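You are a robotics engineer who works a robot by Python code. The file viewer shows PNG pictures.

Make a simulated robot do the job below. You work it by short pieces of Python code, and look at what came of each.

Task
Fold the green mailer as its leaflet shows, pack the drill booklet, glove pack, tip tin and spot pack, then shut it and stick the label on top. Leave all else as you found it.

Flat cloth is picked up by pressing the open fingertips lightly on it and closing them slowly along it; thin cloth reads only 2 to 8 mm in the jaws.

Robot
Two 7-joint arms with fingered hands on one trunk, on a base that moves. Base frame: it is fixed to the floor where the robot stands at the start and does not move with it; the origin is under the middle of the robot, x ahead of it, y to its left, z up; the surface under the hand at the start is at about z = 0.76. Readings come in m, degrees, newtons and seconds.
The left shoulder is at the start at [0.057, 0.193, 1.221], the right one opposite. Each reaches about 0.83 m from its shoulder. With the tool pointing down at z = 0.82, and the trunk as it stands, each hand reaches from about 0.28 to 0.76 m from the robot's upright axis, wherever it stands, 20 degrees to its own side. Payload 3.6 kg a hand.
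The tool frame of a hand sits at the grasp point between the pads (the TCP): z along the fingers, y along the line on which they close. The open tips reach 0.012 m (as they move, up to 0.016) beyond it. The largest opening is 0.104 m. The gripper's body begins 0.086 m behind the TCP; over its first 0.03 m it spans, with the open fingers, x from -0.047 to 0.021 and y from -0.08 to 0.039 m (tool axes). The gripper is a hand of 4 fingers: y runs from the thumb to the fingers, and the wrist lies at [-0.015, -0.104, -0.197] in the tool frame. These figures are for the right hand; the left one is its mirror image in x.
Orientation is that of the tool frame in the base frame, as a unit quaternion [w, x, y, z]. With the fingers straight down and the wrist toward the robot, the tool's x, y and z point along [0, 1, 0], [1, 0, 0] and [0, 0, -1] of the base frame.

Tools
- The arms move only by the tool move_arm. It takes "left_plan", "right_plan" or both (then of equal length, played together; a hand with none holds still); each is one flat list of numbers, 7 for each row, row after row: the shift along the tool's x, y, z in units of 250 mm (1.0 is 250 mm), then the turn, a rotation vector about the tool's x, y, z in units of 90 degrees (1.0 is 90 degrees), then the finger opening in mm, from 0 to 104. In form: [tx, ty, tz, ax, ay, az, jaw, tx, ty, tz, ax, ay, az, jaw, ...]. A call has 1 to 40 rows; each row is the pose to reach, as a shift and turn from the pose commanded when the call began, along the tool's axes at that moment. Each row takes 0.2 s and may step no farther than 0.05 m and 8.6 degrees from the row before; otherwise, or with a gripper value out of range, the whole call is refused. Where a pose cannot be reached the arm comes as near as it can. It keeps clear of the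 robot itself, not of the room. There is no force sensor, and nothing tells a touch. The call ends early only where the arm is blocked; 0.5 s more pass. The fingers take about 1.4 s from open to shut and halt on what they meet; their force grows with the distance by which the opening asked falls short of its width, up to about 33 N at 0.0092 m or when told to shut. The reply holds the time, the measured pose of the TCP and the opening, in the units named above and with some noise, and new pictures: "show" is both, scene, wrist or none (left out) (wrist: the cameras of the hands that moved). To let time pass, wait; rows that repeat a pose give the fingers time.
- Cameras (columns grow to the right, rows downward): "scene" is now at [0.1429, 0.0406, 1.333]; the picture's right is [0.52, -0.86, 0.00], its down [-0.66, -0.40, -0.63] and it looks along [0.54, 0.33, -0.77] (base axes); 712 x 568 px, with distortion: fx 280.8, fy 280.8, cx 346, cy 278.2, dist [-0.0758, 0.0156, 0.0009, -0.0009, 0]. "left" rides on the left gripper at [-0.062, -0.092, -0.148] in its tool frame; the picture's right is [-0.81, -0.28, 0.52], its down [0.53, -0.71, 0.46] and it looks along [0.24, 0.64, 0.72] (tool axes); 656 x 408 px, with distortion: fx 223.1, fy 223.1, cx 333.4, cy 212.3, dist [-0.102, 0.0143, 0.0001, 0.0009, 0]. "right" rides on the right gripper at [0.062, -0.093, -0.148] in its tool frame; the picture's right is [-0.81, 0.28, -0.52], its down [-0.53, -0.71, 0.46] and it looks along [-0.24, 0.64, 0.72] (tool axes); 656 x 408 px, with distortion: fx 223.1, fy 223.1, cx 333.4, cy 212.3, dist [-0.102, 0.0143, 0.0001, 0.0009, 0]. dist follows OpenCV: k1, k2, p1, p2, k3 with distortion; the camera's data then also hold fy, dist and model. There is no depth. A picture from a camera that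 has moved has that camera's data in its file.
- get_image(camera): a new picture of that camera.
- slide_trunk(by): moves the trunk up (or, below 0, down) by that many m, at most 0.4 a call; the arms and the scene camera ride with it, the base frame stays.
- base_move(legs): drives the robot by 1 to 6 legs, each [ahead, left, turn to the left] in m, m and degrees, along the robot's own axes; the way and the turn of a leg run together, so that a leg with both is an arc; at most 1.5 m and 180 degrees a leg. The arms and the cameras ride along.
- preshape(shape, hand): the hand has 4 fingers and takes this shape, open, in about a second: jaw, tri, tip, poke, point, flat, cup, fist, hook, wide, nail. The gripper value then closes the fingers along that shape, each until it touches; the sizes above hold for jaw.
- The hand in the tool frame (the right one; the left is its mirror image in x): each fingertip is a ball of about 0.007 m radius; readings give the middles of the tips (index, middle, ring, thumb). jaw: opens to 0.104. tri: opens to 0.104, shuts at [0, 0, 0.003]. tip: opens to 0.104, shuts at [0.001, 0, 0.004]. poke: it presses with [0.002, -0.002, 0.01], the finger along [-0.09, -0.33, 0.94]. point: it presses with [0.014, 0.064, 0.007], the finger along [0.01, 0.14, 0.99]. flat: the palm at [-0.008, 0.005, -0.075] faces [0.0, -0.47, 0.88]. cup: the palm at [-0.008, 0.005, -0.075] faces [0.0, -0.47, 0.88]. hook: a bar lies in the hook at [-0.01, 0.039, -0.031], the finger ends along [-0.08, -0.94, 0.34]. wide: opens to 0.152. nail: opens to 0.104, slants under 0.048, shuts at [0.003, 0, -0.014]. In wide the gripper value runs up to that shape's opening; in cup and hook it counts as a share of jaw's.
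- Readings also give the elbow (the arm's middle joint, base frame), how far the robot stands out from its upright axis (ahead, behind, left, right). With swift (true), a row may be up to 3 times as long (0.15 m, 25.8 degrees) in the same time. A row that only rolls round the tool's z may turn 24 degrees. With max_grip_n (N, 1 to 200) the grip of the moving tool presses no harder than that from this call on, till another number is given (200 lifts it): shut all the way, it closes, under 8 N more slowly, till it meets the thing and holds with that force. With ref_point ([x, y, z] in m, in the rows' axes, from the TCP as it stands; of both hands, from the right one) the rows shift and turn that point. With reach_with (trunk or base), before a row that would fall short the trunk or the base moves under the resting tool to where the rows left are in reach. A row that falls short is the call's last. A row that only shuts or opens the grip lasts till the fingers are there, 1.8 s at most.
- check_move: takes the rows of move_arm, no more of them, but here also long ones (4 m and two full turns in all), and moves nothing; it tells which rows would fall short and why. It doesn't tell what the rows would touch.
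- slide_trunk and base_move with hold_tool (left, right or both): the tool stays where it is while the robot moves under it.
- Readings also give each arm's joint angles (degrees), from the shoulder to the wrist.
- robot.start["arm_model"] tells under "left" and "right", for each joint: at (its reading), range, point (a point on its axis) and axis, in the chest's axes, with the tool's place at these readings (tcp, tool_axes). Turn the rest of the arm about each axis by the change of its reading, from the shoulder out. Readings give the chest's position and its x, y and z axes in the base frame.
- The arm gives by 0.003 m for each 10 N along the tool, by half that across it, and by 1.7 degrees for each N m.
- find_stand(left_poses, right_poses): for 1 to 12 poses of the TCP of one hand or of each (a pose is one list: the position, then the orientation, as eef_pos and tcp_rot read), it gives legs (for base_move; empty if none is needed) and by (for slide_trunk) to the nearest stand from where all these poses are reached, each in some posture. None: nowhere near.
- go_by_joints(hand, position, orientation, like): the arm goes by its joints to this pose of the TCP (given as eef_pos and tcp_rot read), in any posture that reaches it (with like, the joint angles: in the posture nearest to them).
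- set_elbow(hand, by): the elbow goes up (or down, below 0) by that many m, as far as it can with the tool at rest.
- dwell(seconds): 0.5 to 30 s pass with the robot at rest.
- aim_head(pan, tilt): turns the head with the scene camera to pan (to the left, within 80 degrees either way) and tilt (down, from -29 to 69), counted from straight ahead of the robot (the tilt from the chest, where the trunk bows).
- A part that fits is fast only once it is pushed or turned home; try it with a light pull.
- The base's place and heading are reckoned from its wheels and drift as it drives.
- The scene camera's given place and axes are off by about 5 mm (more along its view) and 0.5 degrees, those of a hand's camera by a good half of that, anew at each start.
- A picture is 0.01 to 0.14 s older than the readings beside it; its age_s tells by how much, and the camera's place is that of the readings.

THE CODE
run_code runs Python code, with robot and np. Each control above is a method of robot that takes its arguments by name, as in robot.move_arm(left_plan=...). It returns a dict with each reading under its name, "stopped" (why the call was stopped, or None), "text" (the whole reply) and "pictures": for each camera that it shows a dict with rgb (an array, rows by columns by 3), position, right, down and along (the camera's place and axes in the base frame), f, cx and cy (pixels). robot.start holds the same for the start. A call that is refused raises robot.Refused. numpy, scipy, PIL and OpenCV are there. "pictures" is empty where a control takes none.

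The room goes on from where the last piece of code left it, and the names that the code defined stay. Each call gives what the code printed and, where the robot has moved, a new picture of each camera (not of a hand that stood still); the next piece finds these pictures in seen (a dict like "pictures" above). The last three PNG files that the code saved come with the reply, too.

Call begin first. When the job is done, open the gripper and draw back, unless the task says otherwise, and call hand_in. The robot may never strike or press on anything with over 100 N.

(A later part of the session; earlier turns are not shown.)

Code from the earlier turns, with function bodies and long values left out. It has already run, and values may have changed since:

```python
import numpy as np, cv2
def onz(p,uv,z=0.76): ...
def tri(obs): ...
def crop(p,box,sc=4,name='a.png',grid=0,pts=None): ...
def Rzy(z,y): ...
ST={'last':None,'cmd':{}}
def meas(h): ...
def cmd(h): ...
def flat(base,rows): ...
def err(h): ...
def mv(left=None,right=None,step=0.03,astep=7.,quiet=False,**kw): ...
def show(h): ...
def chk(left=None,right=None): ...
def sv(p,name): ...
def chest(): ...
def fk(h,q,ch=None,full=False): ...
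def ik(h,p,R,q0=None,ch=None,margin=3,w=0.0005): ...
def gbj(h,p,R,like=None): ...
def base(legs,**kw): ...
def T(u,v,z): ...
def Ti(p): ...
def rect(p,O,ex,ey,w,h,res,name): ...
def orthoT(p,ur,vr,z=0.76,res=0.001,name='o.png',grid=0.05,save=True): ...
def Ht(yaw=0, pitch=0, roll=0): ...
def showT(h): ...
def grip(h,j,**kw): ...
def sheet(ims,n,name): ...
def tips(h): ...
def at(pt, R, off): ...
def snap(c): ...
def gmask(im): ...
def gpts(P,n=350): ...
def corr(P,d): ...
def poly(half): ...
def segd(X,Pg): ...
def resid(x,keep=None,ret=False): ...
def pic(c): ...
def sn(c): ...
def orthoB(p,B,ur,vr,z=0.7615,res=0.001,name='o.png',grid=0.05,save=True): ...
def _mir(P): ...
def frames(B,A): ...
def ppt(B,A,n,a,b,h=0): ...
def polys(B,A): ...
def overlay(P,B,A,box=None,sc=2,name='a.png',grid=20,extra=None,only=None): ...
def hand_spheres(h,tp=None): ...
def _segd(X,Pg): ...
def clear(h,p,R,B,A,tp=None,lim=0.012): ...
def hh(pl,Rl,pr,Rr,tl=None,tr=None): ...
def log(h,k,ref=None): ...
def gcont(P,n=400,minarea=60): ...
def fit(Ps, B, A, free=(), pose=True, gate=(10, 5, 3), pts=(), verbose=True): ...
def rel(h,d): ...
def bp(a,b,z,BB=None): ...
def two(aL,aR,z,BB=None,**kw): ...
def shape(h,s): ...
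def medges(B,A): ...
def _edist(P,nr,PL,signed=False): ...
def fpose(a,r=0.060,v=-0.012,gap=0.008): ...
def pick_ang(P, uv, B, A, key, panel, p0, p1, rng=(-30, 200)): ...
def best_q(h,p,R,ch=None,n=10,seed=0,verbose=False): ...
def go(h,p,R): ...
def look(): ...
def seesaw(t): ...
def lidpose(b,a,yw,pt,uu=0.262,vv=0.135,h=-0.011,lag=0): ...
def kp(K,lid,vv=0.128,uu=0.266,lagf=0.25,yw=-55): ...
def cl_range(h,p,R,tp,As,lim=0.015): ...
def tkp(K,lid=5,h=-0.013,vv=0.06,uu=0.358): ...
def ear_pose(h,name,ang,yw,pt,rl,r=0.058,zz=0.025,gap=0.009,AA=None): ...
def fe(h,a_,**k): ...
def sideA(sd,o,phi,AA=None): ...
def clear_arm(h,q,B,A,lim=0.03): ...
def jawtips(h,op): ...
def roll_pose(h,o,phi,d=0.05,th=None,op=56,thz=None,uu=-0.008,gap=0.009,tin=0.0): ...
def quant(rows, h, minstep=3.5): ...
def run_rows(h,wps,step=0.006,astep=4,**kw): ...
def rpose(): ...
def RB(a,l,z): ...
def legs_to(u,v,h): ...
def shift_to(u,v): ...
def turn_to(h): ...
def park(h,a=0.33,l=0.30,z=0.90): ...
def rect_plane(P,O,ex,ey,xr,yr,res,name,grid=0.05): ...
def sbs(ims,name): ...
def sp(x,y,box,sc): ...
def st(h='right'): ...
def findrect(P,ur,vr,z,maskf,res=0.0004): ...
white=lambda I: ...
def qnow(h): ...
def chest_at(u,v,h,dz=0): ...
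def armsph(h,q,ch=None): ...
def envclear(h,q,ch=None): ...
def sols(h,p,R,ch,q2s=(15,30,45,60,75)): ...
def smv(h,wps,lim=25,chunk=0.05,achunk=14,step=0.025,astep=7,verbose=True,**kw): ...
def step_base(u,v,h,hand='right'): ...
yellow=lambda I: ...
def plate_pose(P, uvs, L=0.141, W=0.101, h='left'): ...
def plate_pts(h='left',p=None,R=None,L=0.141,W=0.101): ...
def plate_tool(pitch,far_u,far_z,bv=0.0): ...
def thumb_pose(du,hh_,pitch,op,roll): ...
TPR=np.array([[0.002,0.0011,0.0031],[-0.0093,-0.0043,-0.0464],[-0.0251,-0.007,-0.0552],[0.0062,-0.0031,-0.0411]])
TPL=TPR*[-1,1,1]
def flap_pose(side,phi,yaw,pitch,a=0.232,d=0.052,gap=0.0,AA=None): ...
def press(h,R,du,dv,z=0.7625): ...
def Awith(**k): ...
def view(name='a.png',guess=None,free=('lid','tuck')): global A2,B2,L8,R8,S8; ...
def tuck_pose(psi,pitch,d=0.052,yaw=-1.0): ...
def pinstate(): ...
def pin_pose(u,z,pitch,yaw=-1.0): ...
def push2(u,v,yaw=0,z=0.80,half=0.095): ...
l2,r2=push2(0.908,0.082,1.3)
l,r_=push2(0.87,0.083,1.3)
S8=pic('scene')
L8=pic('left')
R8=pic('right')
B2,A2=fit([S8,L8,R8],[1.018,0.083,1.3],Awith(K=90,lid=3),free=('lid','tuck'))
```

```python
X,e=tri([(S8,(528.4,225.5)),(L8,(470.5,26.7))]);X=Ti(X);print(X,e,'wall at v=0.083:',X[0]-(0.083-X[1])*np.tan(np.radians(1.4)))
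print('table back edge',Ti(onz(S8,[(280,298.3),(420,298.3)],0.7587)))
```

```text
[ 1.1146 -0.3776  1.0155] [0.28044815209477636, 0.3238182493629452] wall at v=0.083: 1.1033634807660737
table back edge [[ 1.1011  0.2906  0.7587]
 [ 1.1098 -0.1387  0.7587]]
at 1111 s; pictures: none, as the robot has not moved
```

```python
B,A=B2,A2;A['tuck']=67.0;A['lid']=3.0
def tuckA(th,phi,d=0.028,b=0.03,gap=0.0,yaw=-18,pitch=None):
    AA=Awith(lid=th,tuck=phi)
    if pitch is None: pitch=float(np.interp(th+phi,[70,100,167],[38,42,72]))
    R=Ht(yaw,pitch);return at(ppt(B,AA,'tuck',0.322+d,b,-0.0085-gap),R,TPL[0]),R,AA
q=qnow('left')
for th,phi in ((3,67),(5,85),(20,88),(40,90),(55,95),(62,104),(70,103)):
    p,R,AA=tuckA(th,phi);q,e,a=ik('left',p,R,q)
    print(th,phi,np.round(Ti(p),3),np.round(q),round(e,4),clear('left',p,R,B,AA,TPL,lim=0.008),envclear('left',q)['wall'])
p0,R0_,_=tuckA(3,67,gap=0.015)
w=[(T(0.86,0.16,0.90),Ht(-18,45),None),(T(0.96,0.125,1.06),Ht(-18,40),None),(p0+np.array([0,0,0.02]),R0_,None),(p0,R0_,None)]
wr=[(T(0.87,-0.06,0.86),Ht(30,48),None),(T(0.94,-0.14,0.93),Ht(48,42),None)]
print(chk(left=w),chk(right=wr))
r=mv(left=w,right=wr,step=0.025);print(tips('left')[0])
S8=pic('scene');L8=pic('left');R8=pic('right')
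sbs([overlay(R8,B,A,(60,0,400,330),2.2,'a.png'),overlay(L8,B,A,(220,130,560,408),2.2,'a.png')],'a.png')
```

```text
3 67 [1.072 0.118 1.019] [ 70.   8. -28.  72.  16. -37.  10.] 0.0 {'f0-tuck': -1, 'thp-tuck': 6} ('f2p', 9)
5 85 [1.062 0.118 1.01 ] [ 66.   8. -27.  75.  14. -34.  11.] 0.0 {'f0-tuck': -1} ('f2p', 22)
20 88 [1.019 0.117 0.991] [ 54.   8. -24.  86.   8. -30.  12.] 0.0 {'f0-tuck': -1} ('f0', 67)
40 90 [0.973 0.116 0.952] [ 40.   6. -20.  91.   2. -12.  10.] 0.0 {'f0-tuck': -1} ('f0', 113)
55 95 [0.95  0.116 0.912] [ 34.   4. -19.  83.   0.  10.   7.] 0.0 {'f0-tuck': -1} ('f0', 136)
62 104 [0.946 0.115 0.89 ] [ 34.   2. -18.  71.  -0.  27.   6.] 0.0 {'f0-tuck': -1} ('f0', 140)
70 103 [0.94  0.115 0.868] [ 35.   1. -18.  65.  -0.  33.   5.] 0.0 {'f0-tuck': 0} ('f0', 146)
every row is in reach
left fingertips at the last pose, as now bent (base frame): [[0.973, 0.477, 1.031], [0.938, 0.488, 1.069], [0.93, 0.504, 1.073], [0.943, 0.473, 1.064]] every row is in reach
right fingertips at the last pose, as now bent (base frame): [[0.927, 0.193, 0.927], [0.924, 0.156, 0.962], [0.936, 0.141, 0.966], [0.912, 0.165, 0.958]]
left p [0.9707 0.4808 1.033 ] err mm [ 0.1 -0.6 -0.5] 0.2deg open 0.0 J [73.9, 11.0, -35.4, 70.4, 17.3, -35.6, 17.8] t 1115.0
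right p [0.9299 0.1914 0.9286] err mm [-1.  -0.2 -1.4] 0.3deg open 0.0 J [73.0, 57.2, -71.3, 74.7, -3.3, 30.1, 68.8] t 1115.0
[1.0775 0.1149 1.0306]
at 1115 s; pictures: scene, right, left, a.png
```

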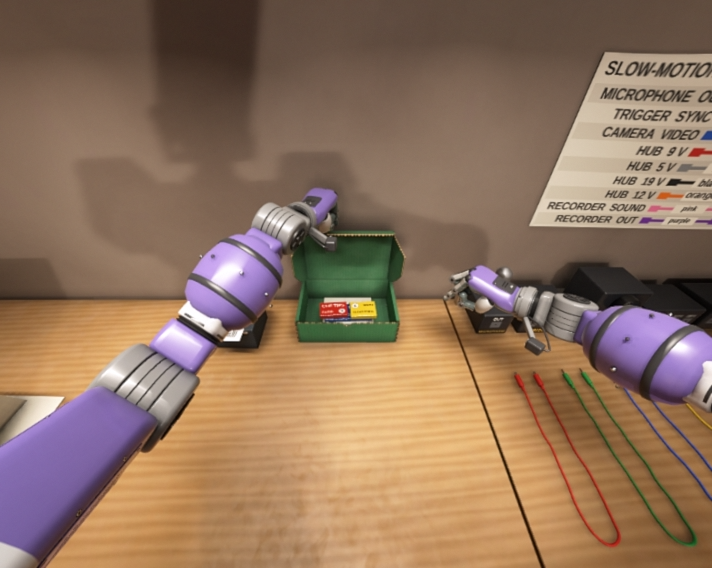

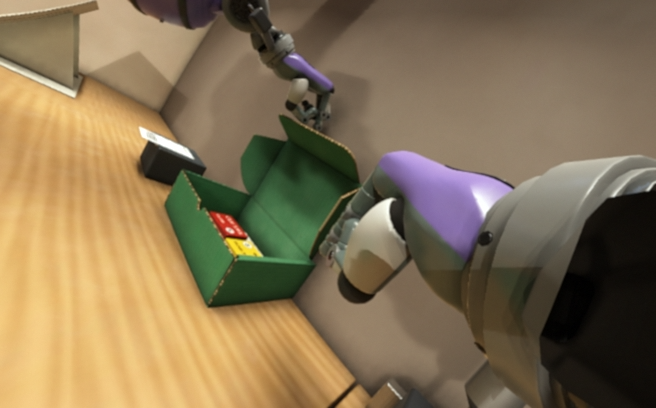

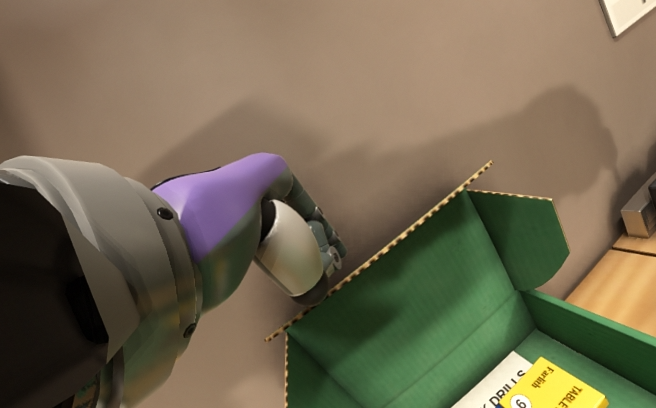

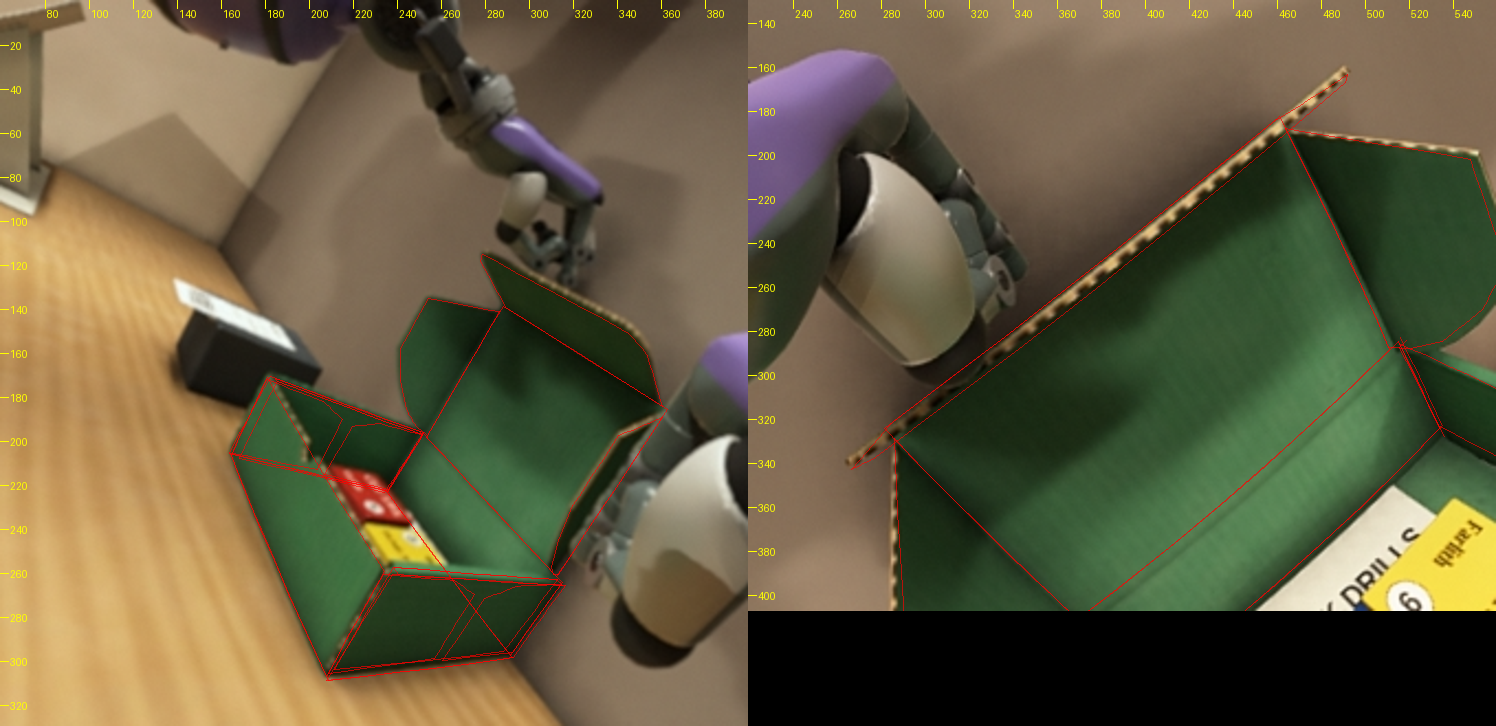

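```python
def view2(guess,free=('lid','tuck','fL','fR')):
    global B2,A2,L8,R8,S8
    L8=pic('left');R8=pic('right');S8=pic('scene')
    B2,A2=fit([S8,L8,R8],B,guess,free=free)
    sbs([overlay(R8,B2,A2,(120,80,400,330),3,'a.png'),overlay(S8,B2,A2,(265,200,435,370),4.4,'a.png')],'a.png')
def ball_on_tuck():
    F=frames(B2,A2)['tuck'];x=(tips('left')[0]-F[:3,3])@F[:3,:3];print('ball on tuck d=%.4f b=%.4f h=%.4f'%(x[0]-0.322,x[1],x[2]),'err',np.round(Ti(err('left')[0])*1000,1),ST['last']['left_fingertips'][0])
way=[tuckA(th,phi)[:2] for th,phi in ((3,67),(4,80),(6,88),(15,89),(25,89))]
r=mv(left=way,step=0.004,astep=3)
view2(Awith(lid=24,tuck=86,fL=78,fR=78));ball_on_tuck()
crop(L8,(250,130,656,408),3.5,'b.png')
```

```text
left p [0.9052 0.4558 0.9846] err mm [0.4 0.2 1.8] 0.4deg open 0.0 J [51.5, 11.2, -28.0, 88.4, 0.0, -25.2, 22.3] t 1120.4
B [1.0234, 0.0832, 1.5957] A {'F': 87.0, 'K': 90.0, 'lid': 16.6, 'fL': 71.7, 'eKL': 90.0, 'eFL': 90.0, 'eKR': 90.0, 'eFR': 90.0, 'oR': 90.0, 'sR': 90.0, 'iR': 90.0, 'oL': 90.0, 'sL': 90.0, 'iL': 90.0, 'fR': 74.1, 'tuck': 92.1} n [228, 201, 241] med 0.55
ball on tuck d=0.0545 b=0.0320 h=-0.0046 err [0.4 0.1 1.8] [-0.0025, -0.0034, 0.0023]
at 1120 s; pictures: scene, left, a.png, b.png
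```

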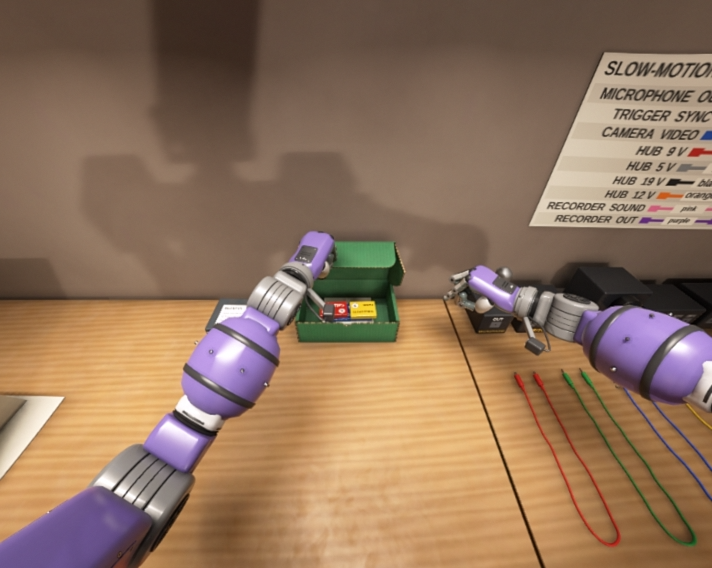

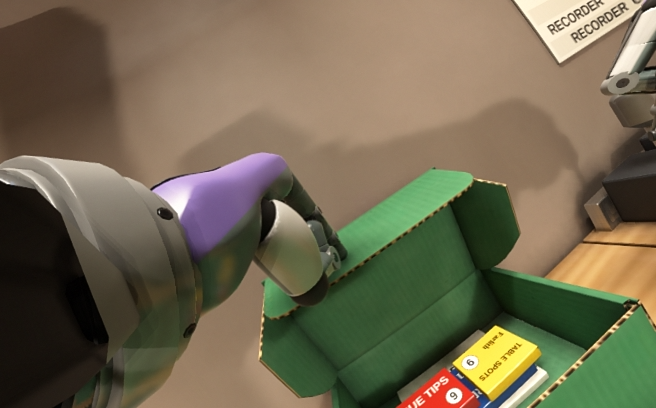

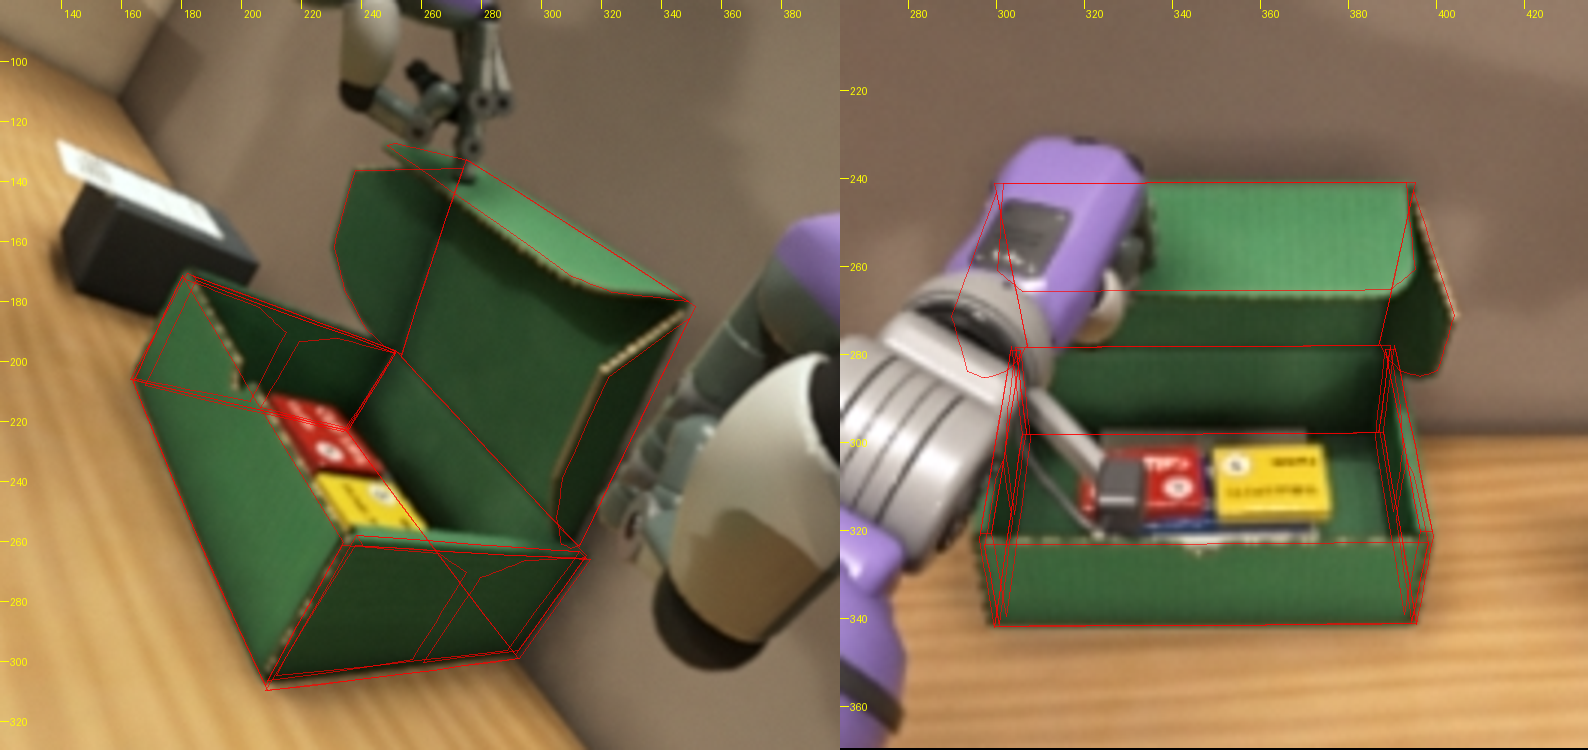

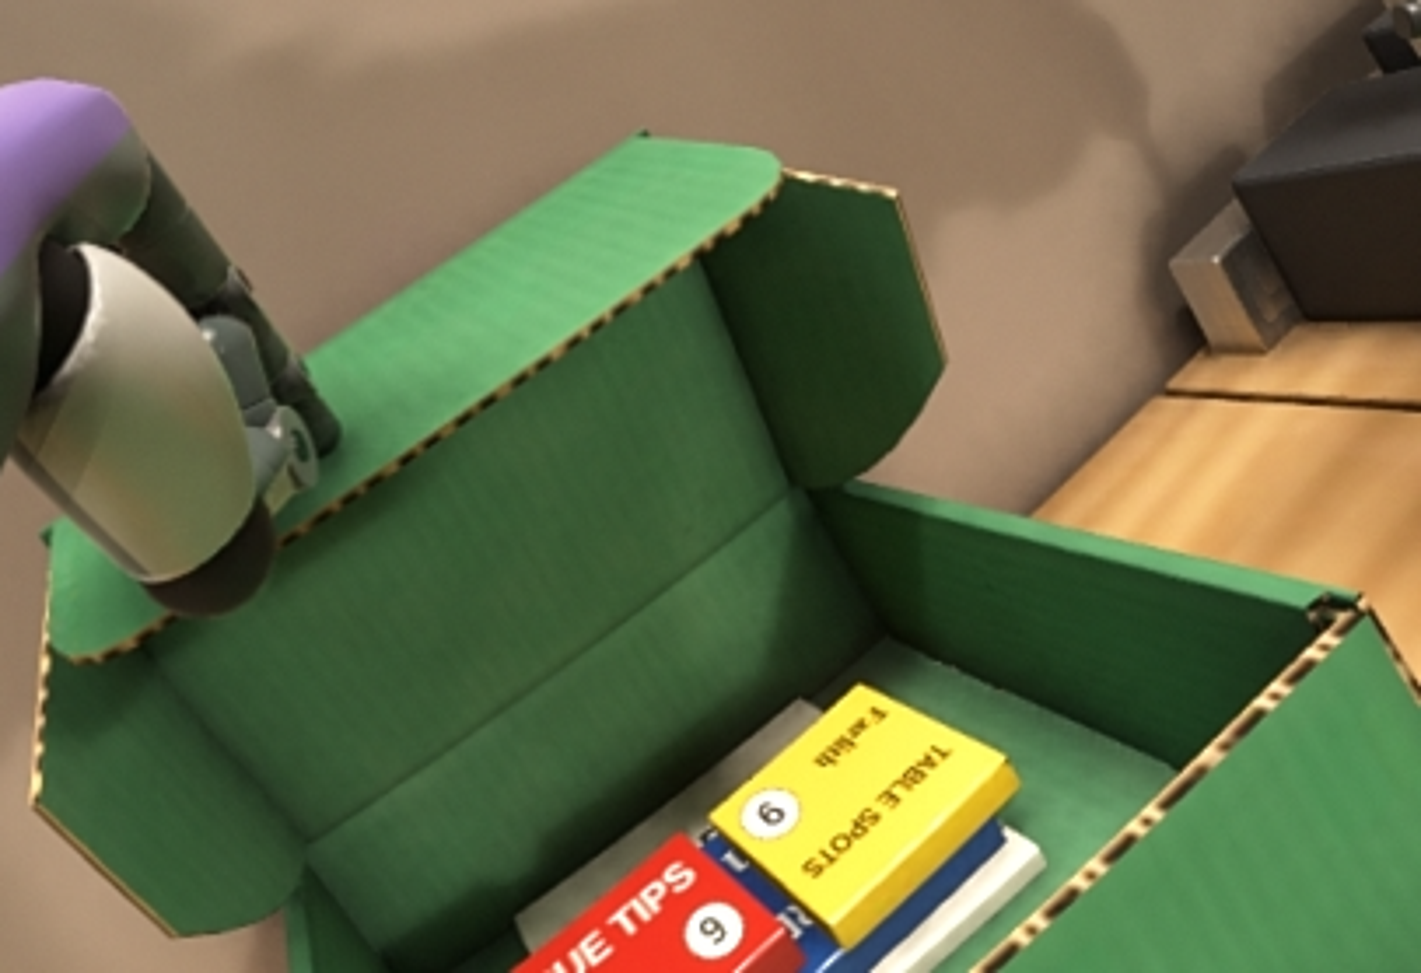

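```python
B=B2;A.update(fL=74,fR=74)
def lidB(th,a=0.304,b=-0.075,gap=0.0,yaw=17,pitch=30):
    AA=Awith(lid=th,tuck=92);R=Ht(yaw,pitch)
    return at(ppt(B,AA,'lid',a,b,-0.0085-gap),R,TPR[0]),R,AA
q=qnow('right')
for th,phi in ((16.6,92),(30,92),(45,95),(62,104),(70,103)):
    p,R,AA=lidB(th);AA['tuck']=phi;pl,Rl,_=tuckA(th,phi,d=0.048,b=0.032);q,e,a=ik('right',p,R,q)
    print(th,np.round(Ti(p),3),np.round(q),round(e,4),clear('right',p,R,B,AA,TPR,lim=0.008),round(max(Ti(p+hand_spheres('right',TPR)[1]@R.T)[:,0]+hand_spheres('right',TPR)[2]),4),hh(pl,Rl,p,R,TPL,TPR))
p0,R0_,_=lidB(16.6,gap=0.004);up=T(-0.004,0,0.045)
w=[(T(0.98,-0.10,1.04),Ht(28,35),None),(p0+up,R0_,None)]
print(chk(right=w+[(p0,R0_,None)]))
r=mv(right=w,step=0.02);print(tips('right')[0],hh(*meas('left'),*meas('right')))
L8=pic('left');crop(L8,(300,40,656,330),3.5,'b.png')
```

```text
16.6 [1.073 0.007 0.981] [ 95.  28. -84.  69.  22. -29.  61.] 0.0 {'f0-lid': -1, 'f0-tuck': 1} 1.0944 (77, 'cam', 'cam')
30 [1.042 0.006 0.97 ] [ 91.  32. -82.  79.  16. -33.  65.] 0.0 {'f0-lid': -1, 'f0-tuck': 5} 1.0629 (81, 'palm', 'cam')
45 [1.011 0.005 0.949] [ 86.  35. -80.  86.   9. -37.  69.] 0.0 {'f0-lid': -1, 'f0-tuck': 8} 1.032 (90, 'palm', 'cam')
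62 [0.983 0.004 0.916] [ 80.  37. -79.  90.   2. -38.  73.] 0.0 {'f0-lid': -1} 1.0048 (107, 'f0', 'f0')
70 [0.974 0.004 0.898] [ 77.  37. -78.  90.  -2. -38.  75.] 0.0 {'f0-lid': -1} 0.9956 (107, 'f0', 'f0')
every row is in reach
right fingertips at the last pose, as now bent (base frame): [[1.007, 0.379, 0.979], [0.991, 0.353, 1.021], [0.995, 0.335, 1.027], [0.985, 0.366, 1.016]]
right p [1.0039 0.3732 1.0257] err mm [-1.1 -2.1 -1.3] 0.3deg open 0.0 J [119.4, 26.4, -118.5, 72.9, 21.0, -24.3, 93.7] t 1123.9
[1.0718 0.0097 1.0231] (91, 'palm', 'cam')
at 1124 s; pictures: scene, right, b.png
```

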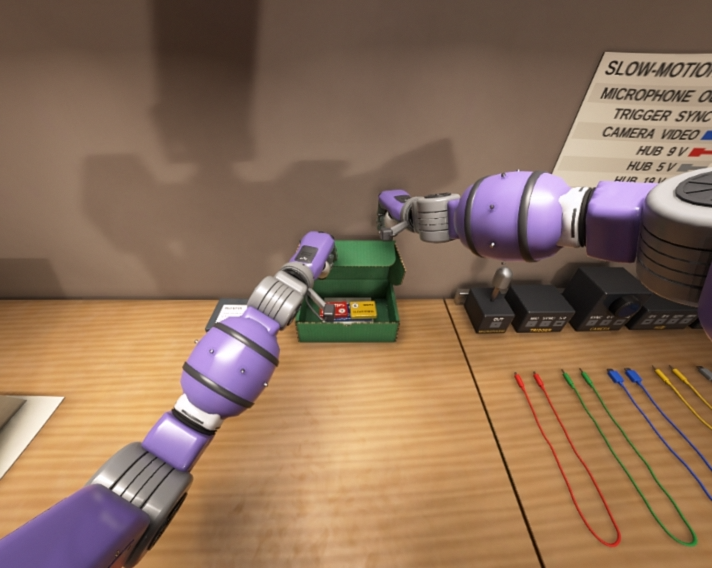

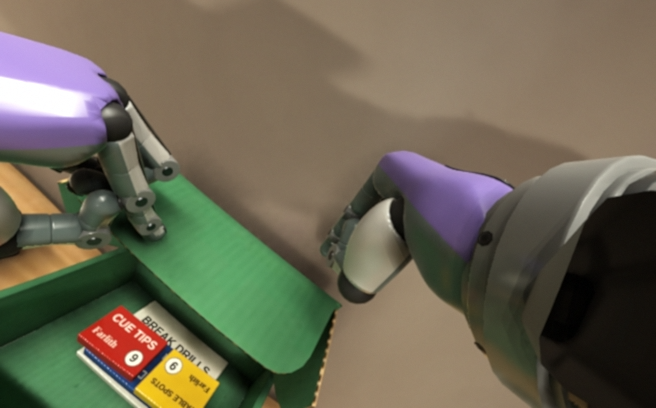

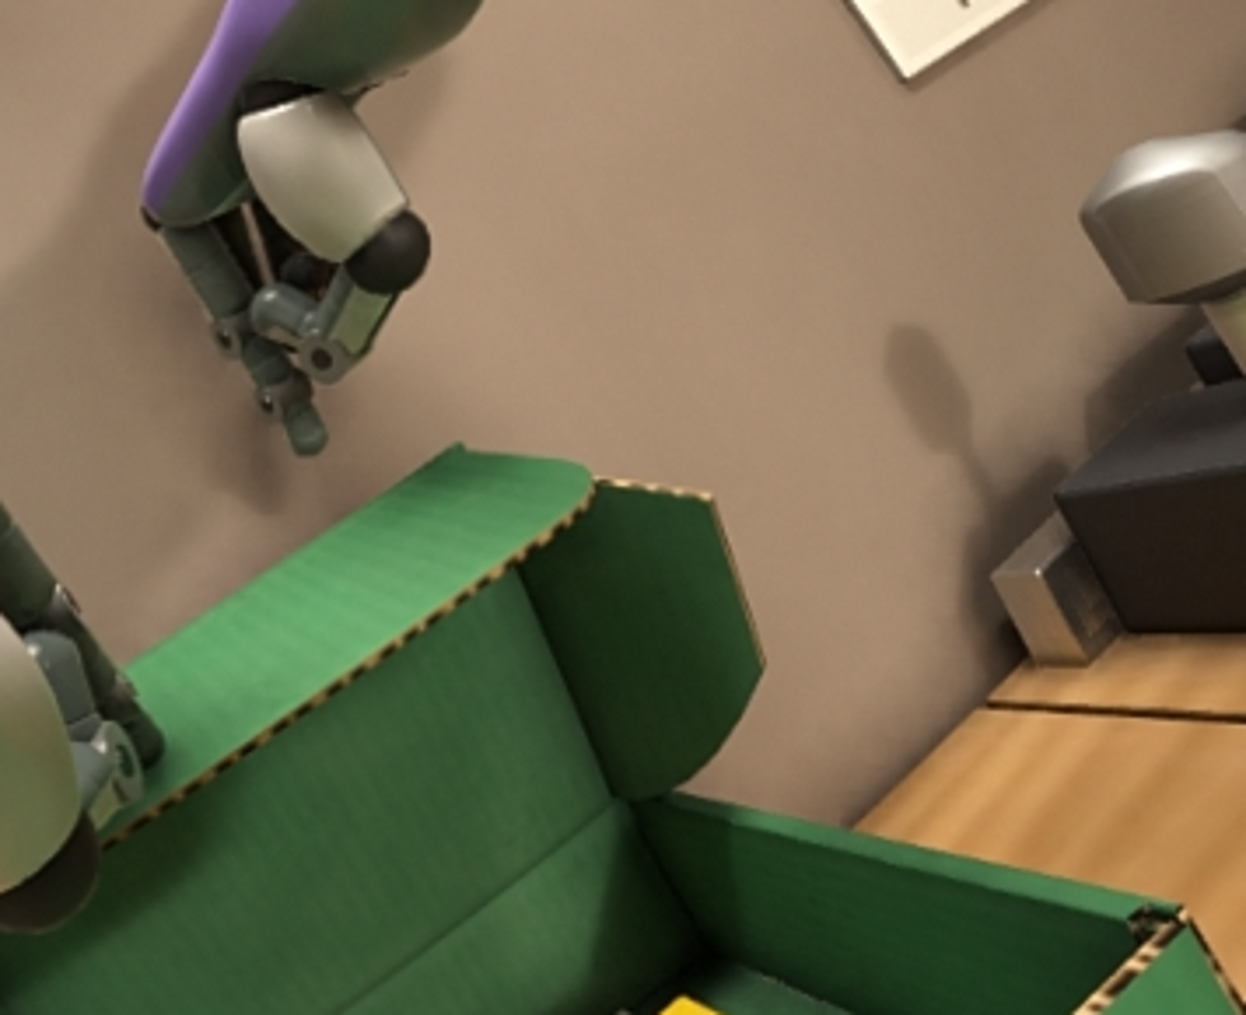

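```python
import inspect
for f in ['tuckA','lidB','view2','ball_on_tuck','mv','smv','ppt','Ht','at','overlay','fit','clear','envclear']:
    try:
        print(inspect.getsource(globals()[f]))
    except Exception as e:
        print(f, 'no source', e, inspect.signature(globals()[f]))
print(B, A)
print(B2, A2)
st('left'); st('right')
```

```text
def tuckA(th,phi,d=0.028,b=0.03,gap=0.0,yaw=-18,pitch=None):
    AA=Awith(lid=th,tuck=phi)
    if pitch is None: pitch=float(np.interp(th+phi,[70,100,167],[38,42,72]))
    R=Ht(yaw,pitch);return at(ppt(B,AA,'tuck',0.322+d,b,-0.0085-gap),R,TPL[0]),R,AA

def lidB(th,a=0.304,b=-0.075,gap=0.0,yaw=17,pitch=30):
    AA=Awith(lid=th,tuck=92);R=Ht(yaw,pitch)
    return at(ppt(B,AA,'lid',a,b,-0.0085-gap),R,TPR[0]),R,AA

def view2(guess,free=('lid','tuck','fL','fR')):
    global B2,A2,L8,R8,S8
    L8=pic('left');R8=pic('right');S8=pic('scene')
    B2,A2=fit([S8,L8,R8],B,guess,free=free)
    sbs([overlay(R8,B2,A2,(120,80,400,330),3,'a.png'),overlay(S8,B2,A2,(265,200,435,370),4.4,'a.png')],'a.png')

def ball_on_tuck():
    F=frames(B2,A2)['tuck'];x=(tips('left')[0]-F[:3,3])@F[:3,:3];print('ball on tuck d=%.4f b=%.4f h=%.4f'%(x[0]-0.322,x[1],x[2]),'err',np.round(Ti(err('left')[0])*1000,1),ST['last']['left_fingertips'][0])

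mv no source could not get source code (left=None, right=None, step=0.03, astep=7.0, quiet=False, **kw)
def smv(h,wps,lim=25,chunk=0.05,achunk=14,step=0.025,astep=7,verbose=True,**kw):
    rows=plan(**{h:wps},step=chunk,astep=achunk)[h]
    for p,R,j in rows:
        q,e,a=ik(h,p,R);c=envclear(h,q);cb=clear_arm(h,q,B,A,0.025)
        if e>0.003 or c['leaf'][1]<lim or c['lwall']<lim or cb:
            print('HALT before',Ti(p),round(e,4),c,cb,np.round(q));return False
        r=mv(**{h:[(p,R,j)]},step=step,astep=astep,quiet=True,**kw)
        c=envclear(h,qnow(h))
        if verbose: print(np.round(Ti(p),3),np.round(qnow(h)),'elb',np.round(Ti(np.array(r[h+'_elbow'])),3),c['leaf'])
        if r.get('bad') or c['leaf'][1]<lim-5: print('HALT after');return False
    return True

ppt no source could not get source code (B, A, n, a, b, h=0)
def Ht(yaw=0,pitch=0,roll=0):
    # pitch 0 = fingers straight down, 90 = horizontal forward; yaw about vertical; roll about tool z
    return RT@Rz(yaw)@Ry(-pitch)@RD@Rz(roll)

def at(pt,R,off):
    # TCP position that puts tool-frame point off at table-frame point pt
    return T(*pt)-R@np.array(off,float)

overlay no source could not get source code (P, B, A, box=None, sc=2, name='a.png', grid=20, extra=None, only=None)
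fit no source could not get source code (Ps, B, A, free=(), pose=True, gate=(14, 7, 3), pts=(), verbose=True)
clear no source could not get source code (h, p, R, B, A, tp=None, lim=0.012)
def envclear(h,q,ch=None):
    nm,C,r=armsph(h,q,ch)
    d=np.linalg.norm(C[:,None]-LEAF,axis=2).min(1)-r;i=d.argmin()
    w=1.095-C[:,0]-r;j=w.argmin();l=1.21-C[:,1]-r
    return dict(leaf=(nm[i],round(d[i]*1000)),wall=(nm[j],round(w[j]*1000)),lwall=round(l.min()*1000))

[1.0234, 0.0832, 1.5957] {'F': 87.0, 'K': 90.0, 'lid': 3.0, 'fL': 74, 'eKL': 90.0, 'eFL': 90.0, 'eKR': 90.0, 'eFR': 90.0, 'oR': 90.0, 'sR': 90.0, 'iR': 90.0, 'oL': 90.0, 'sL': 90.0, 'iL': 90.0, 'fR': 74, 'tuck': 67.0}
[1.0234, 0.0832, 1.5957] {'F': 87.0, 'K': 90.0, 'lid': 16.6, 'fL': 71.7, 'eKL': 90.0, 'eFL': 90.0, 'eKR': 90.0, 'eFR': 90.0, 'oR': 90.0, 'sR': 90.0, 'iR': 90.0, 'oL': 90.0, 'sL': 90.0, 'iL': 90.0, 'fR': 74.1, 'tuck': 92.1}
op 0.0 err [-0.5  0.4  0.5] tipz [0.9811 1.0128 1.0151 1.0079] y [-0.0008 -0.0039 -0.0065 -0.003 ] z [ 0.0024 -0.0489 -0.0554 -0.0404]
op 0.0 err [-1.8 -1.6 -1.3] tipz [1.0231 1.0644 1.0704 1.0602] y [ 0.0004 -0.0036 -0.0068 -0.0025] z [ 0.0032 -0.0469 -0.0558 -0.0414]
at 1124 s; pictures: none, as the robot has not moved
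```

```python
view2(Awith(lid=16.6,tuck=92))
ball_on_tuck()
print(A2)
sp(L8,'b.png') if False else None
from PIL import Image
Image.fromarray(L8['rgb']).resize((1312,816),Image.LANCZOS).save('b.png')
Image.fromarray(S8['rgb']).resize((1424,1136),Image.LANCZOS).save('c.png')
```

```text
B [1.0216, 0.0838, 1.4797] A {'F': 87.0, 'K': 90.0, 'lid': 14.8, 'fL': 74.7, 'eKL': 90.0, 'eFL': 90.0, 'eKR': 90.0, 'eFR': 90.0, 'oR': 90.0, 'sR': 90.0, 'iR': 90.0, 'oL': 90.0, 'sL': 90.0, 'iL': 90.0, 'fR': 72.7, 'tuck': 93.3} n [229, 207, 212] med 0.72
ball on tuck d=0.0574 b=0.0301 h=-0.0042 err [-0.5  0.4  0.5] [-0.0036, -0.0008, 0.0024]
{'F': 87.0, 'K': 90.0, 'lid': 14.8, 'fL': 74.7, 'eKL': 90.0, 'eFL': 90.0, 'eKR': 90.0, 'eFR': 90.0, 'oR': 90.0, 'sR': 90.0, 'iR': 90.0, 'oL': 90.0, 'sL': 90.0, 'iL': 90.0, 'fR': 72.7, 'tuck': 93.3}
at 1124 s; pictures: a.png, b.png, c.png
```

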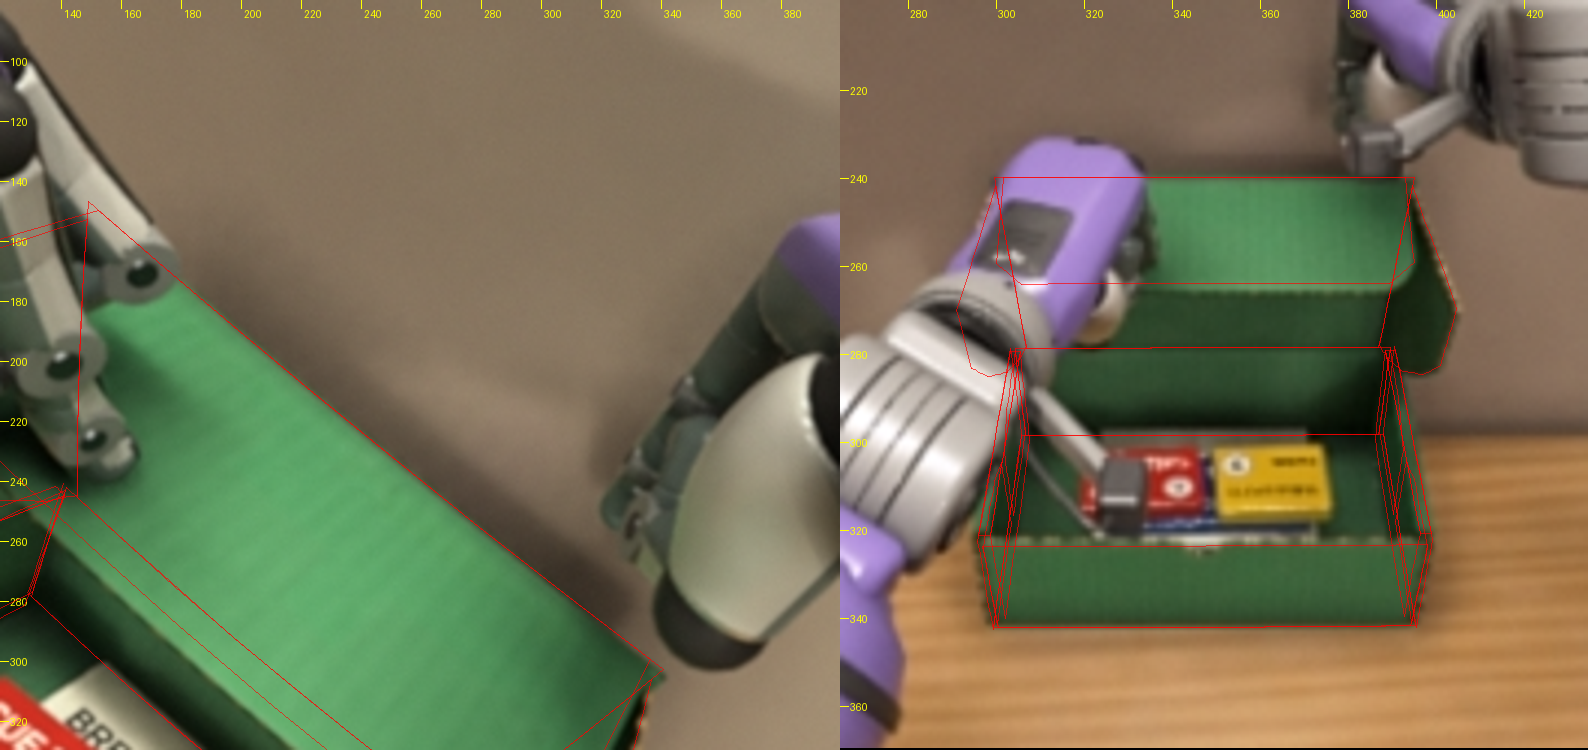

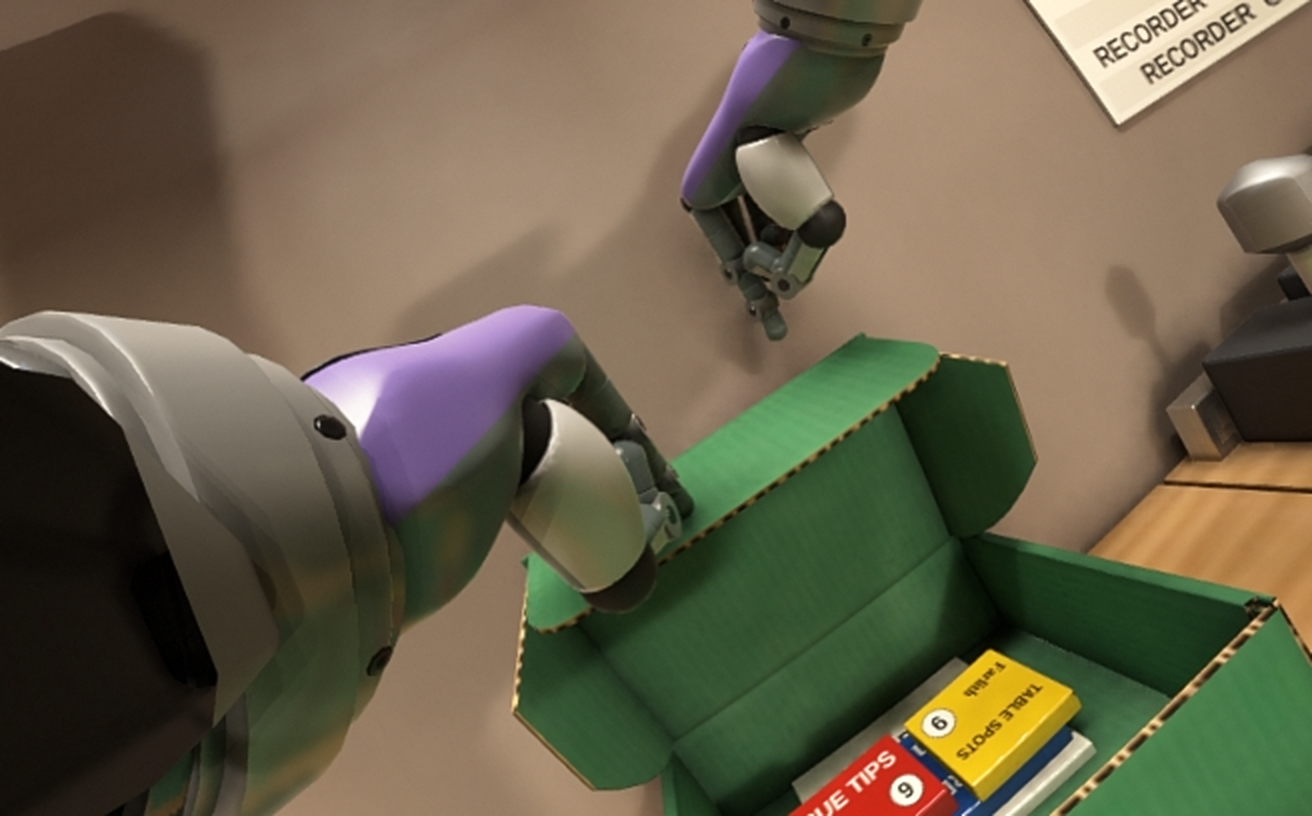

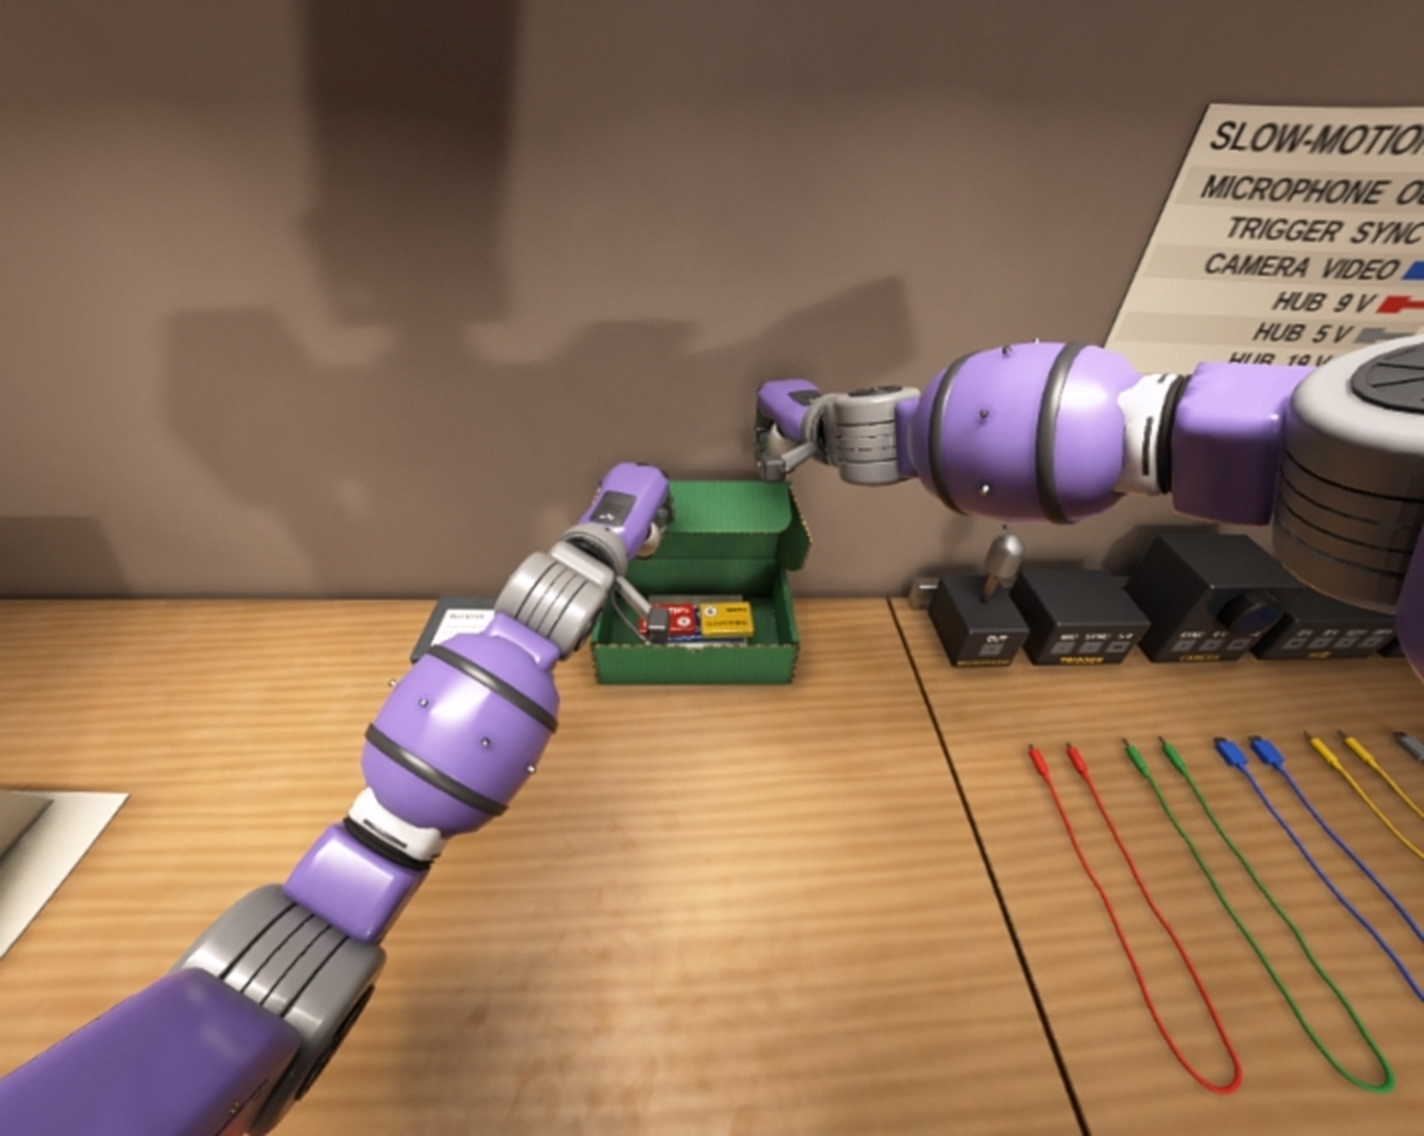

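```python
p,R,AA=lidB(15.0,gap=0.003)
print(Ti(p),Ti(cmd('right')[0]))
q,e,a=ik('right',p,R);print(e,a,envclear('right',q),clear('right',p,R,B,AA))
r=mv(right=[(p+np.array([0,0,0.02]),R,0),(p,R,0)],step=0.012)
st('right');st('left')
view2(Awith(lid=16,tuck=92));ball_on_tuck()
Image.fromarray(L8['rgb']).resize((1312,816),Image.LANCZOS).save('b.png')
```

```text
[1.0798 0.0071 0.9825] [1.0728 0.0071 1.027 ]
1.0925573522445317e-07 6.329015941261707e-05 {'leaf': ('cam', 698), 'wall': ('f2p', -6), 'lwall': 1163} {'f0-lid': 1, 'f0-tuck': 2, 'thp-tuck': 12}
right p [1.0099 0.376  0.9857] err mm [-1.6 -1.8  3.2] 0.3deg open 0.0 J [111.6, 25.0, -113.8, 67.2, 14.1, -22.8, 94.7] t 1125.1
op 0.0 err [-2.1 -1.1  3.2] tipz [0.9831 1.0244 1.0304 1.0202] y [ 0.0004 -0.0036 -0.0068 -0.0025] z [ 0.0032 -0.0469 -0.0558 -0.0414]
op 0.0 err [-1.   0.7  0.3] tipz [0.9824 1.0126 1.015  1.0077] y [ 0.0026 -0.0039 -0.0065 -0.003 ] z [ 0.004  -0.0489 -0.0554 -0.0404]
B [1.0218, 0.0835, 1.3357] A {'F': 87.0, 'K': 90.0, 'lid': 14.0, 'fL': 74.8, 'eKL': 90.0, 'eFL': 90.0, 'eKR': 90.0, 'eFR': 90.0, 'oR': 90.0, 'sR': 90.0, 'iR': 90.0, 'oL': 90.0, 'sL': 90.0, 'iL': 90.0, 'fR': 73.4, 'tuck': 95.0} n [222, 204, 215] med 0.71
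ball on tuck d=0.0563 b=0.0307 h=-0.0055 err [-1.   0.7  0.3] [-0.0023, 0.0026, 0.004]
at 1125 s; pictures: scene, right, a.png, b.png
```

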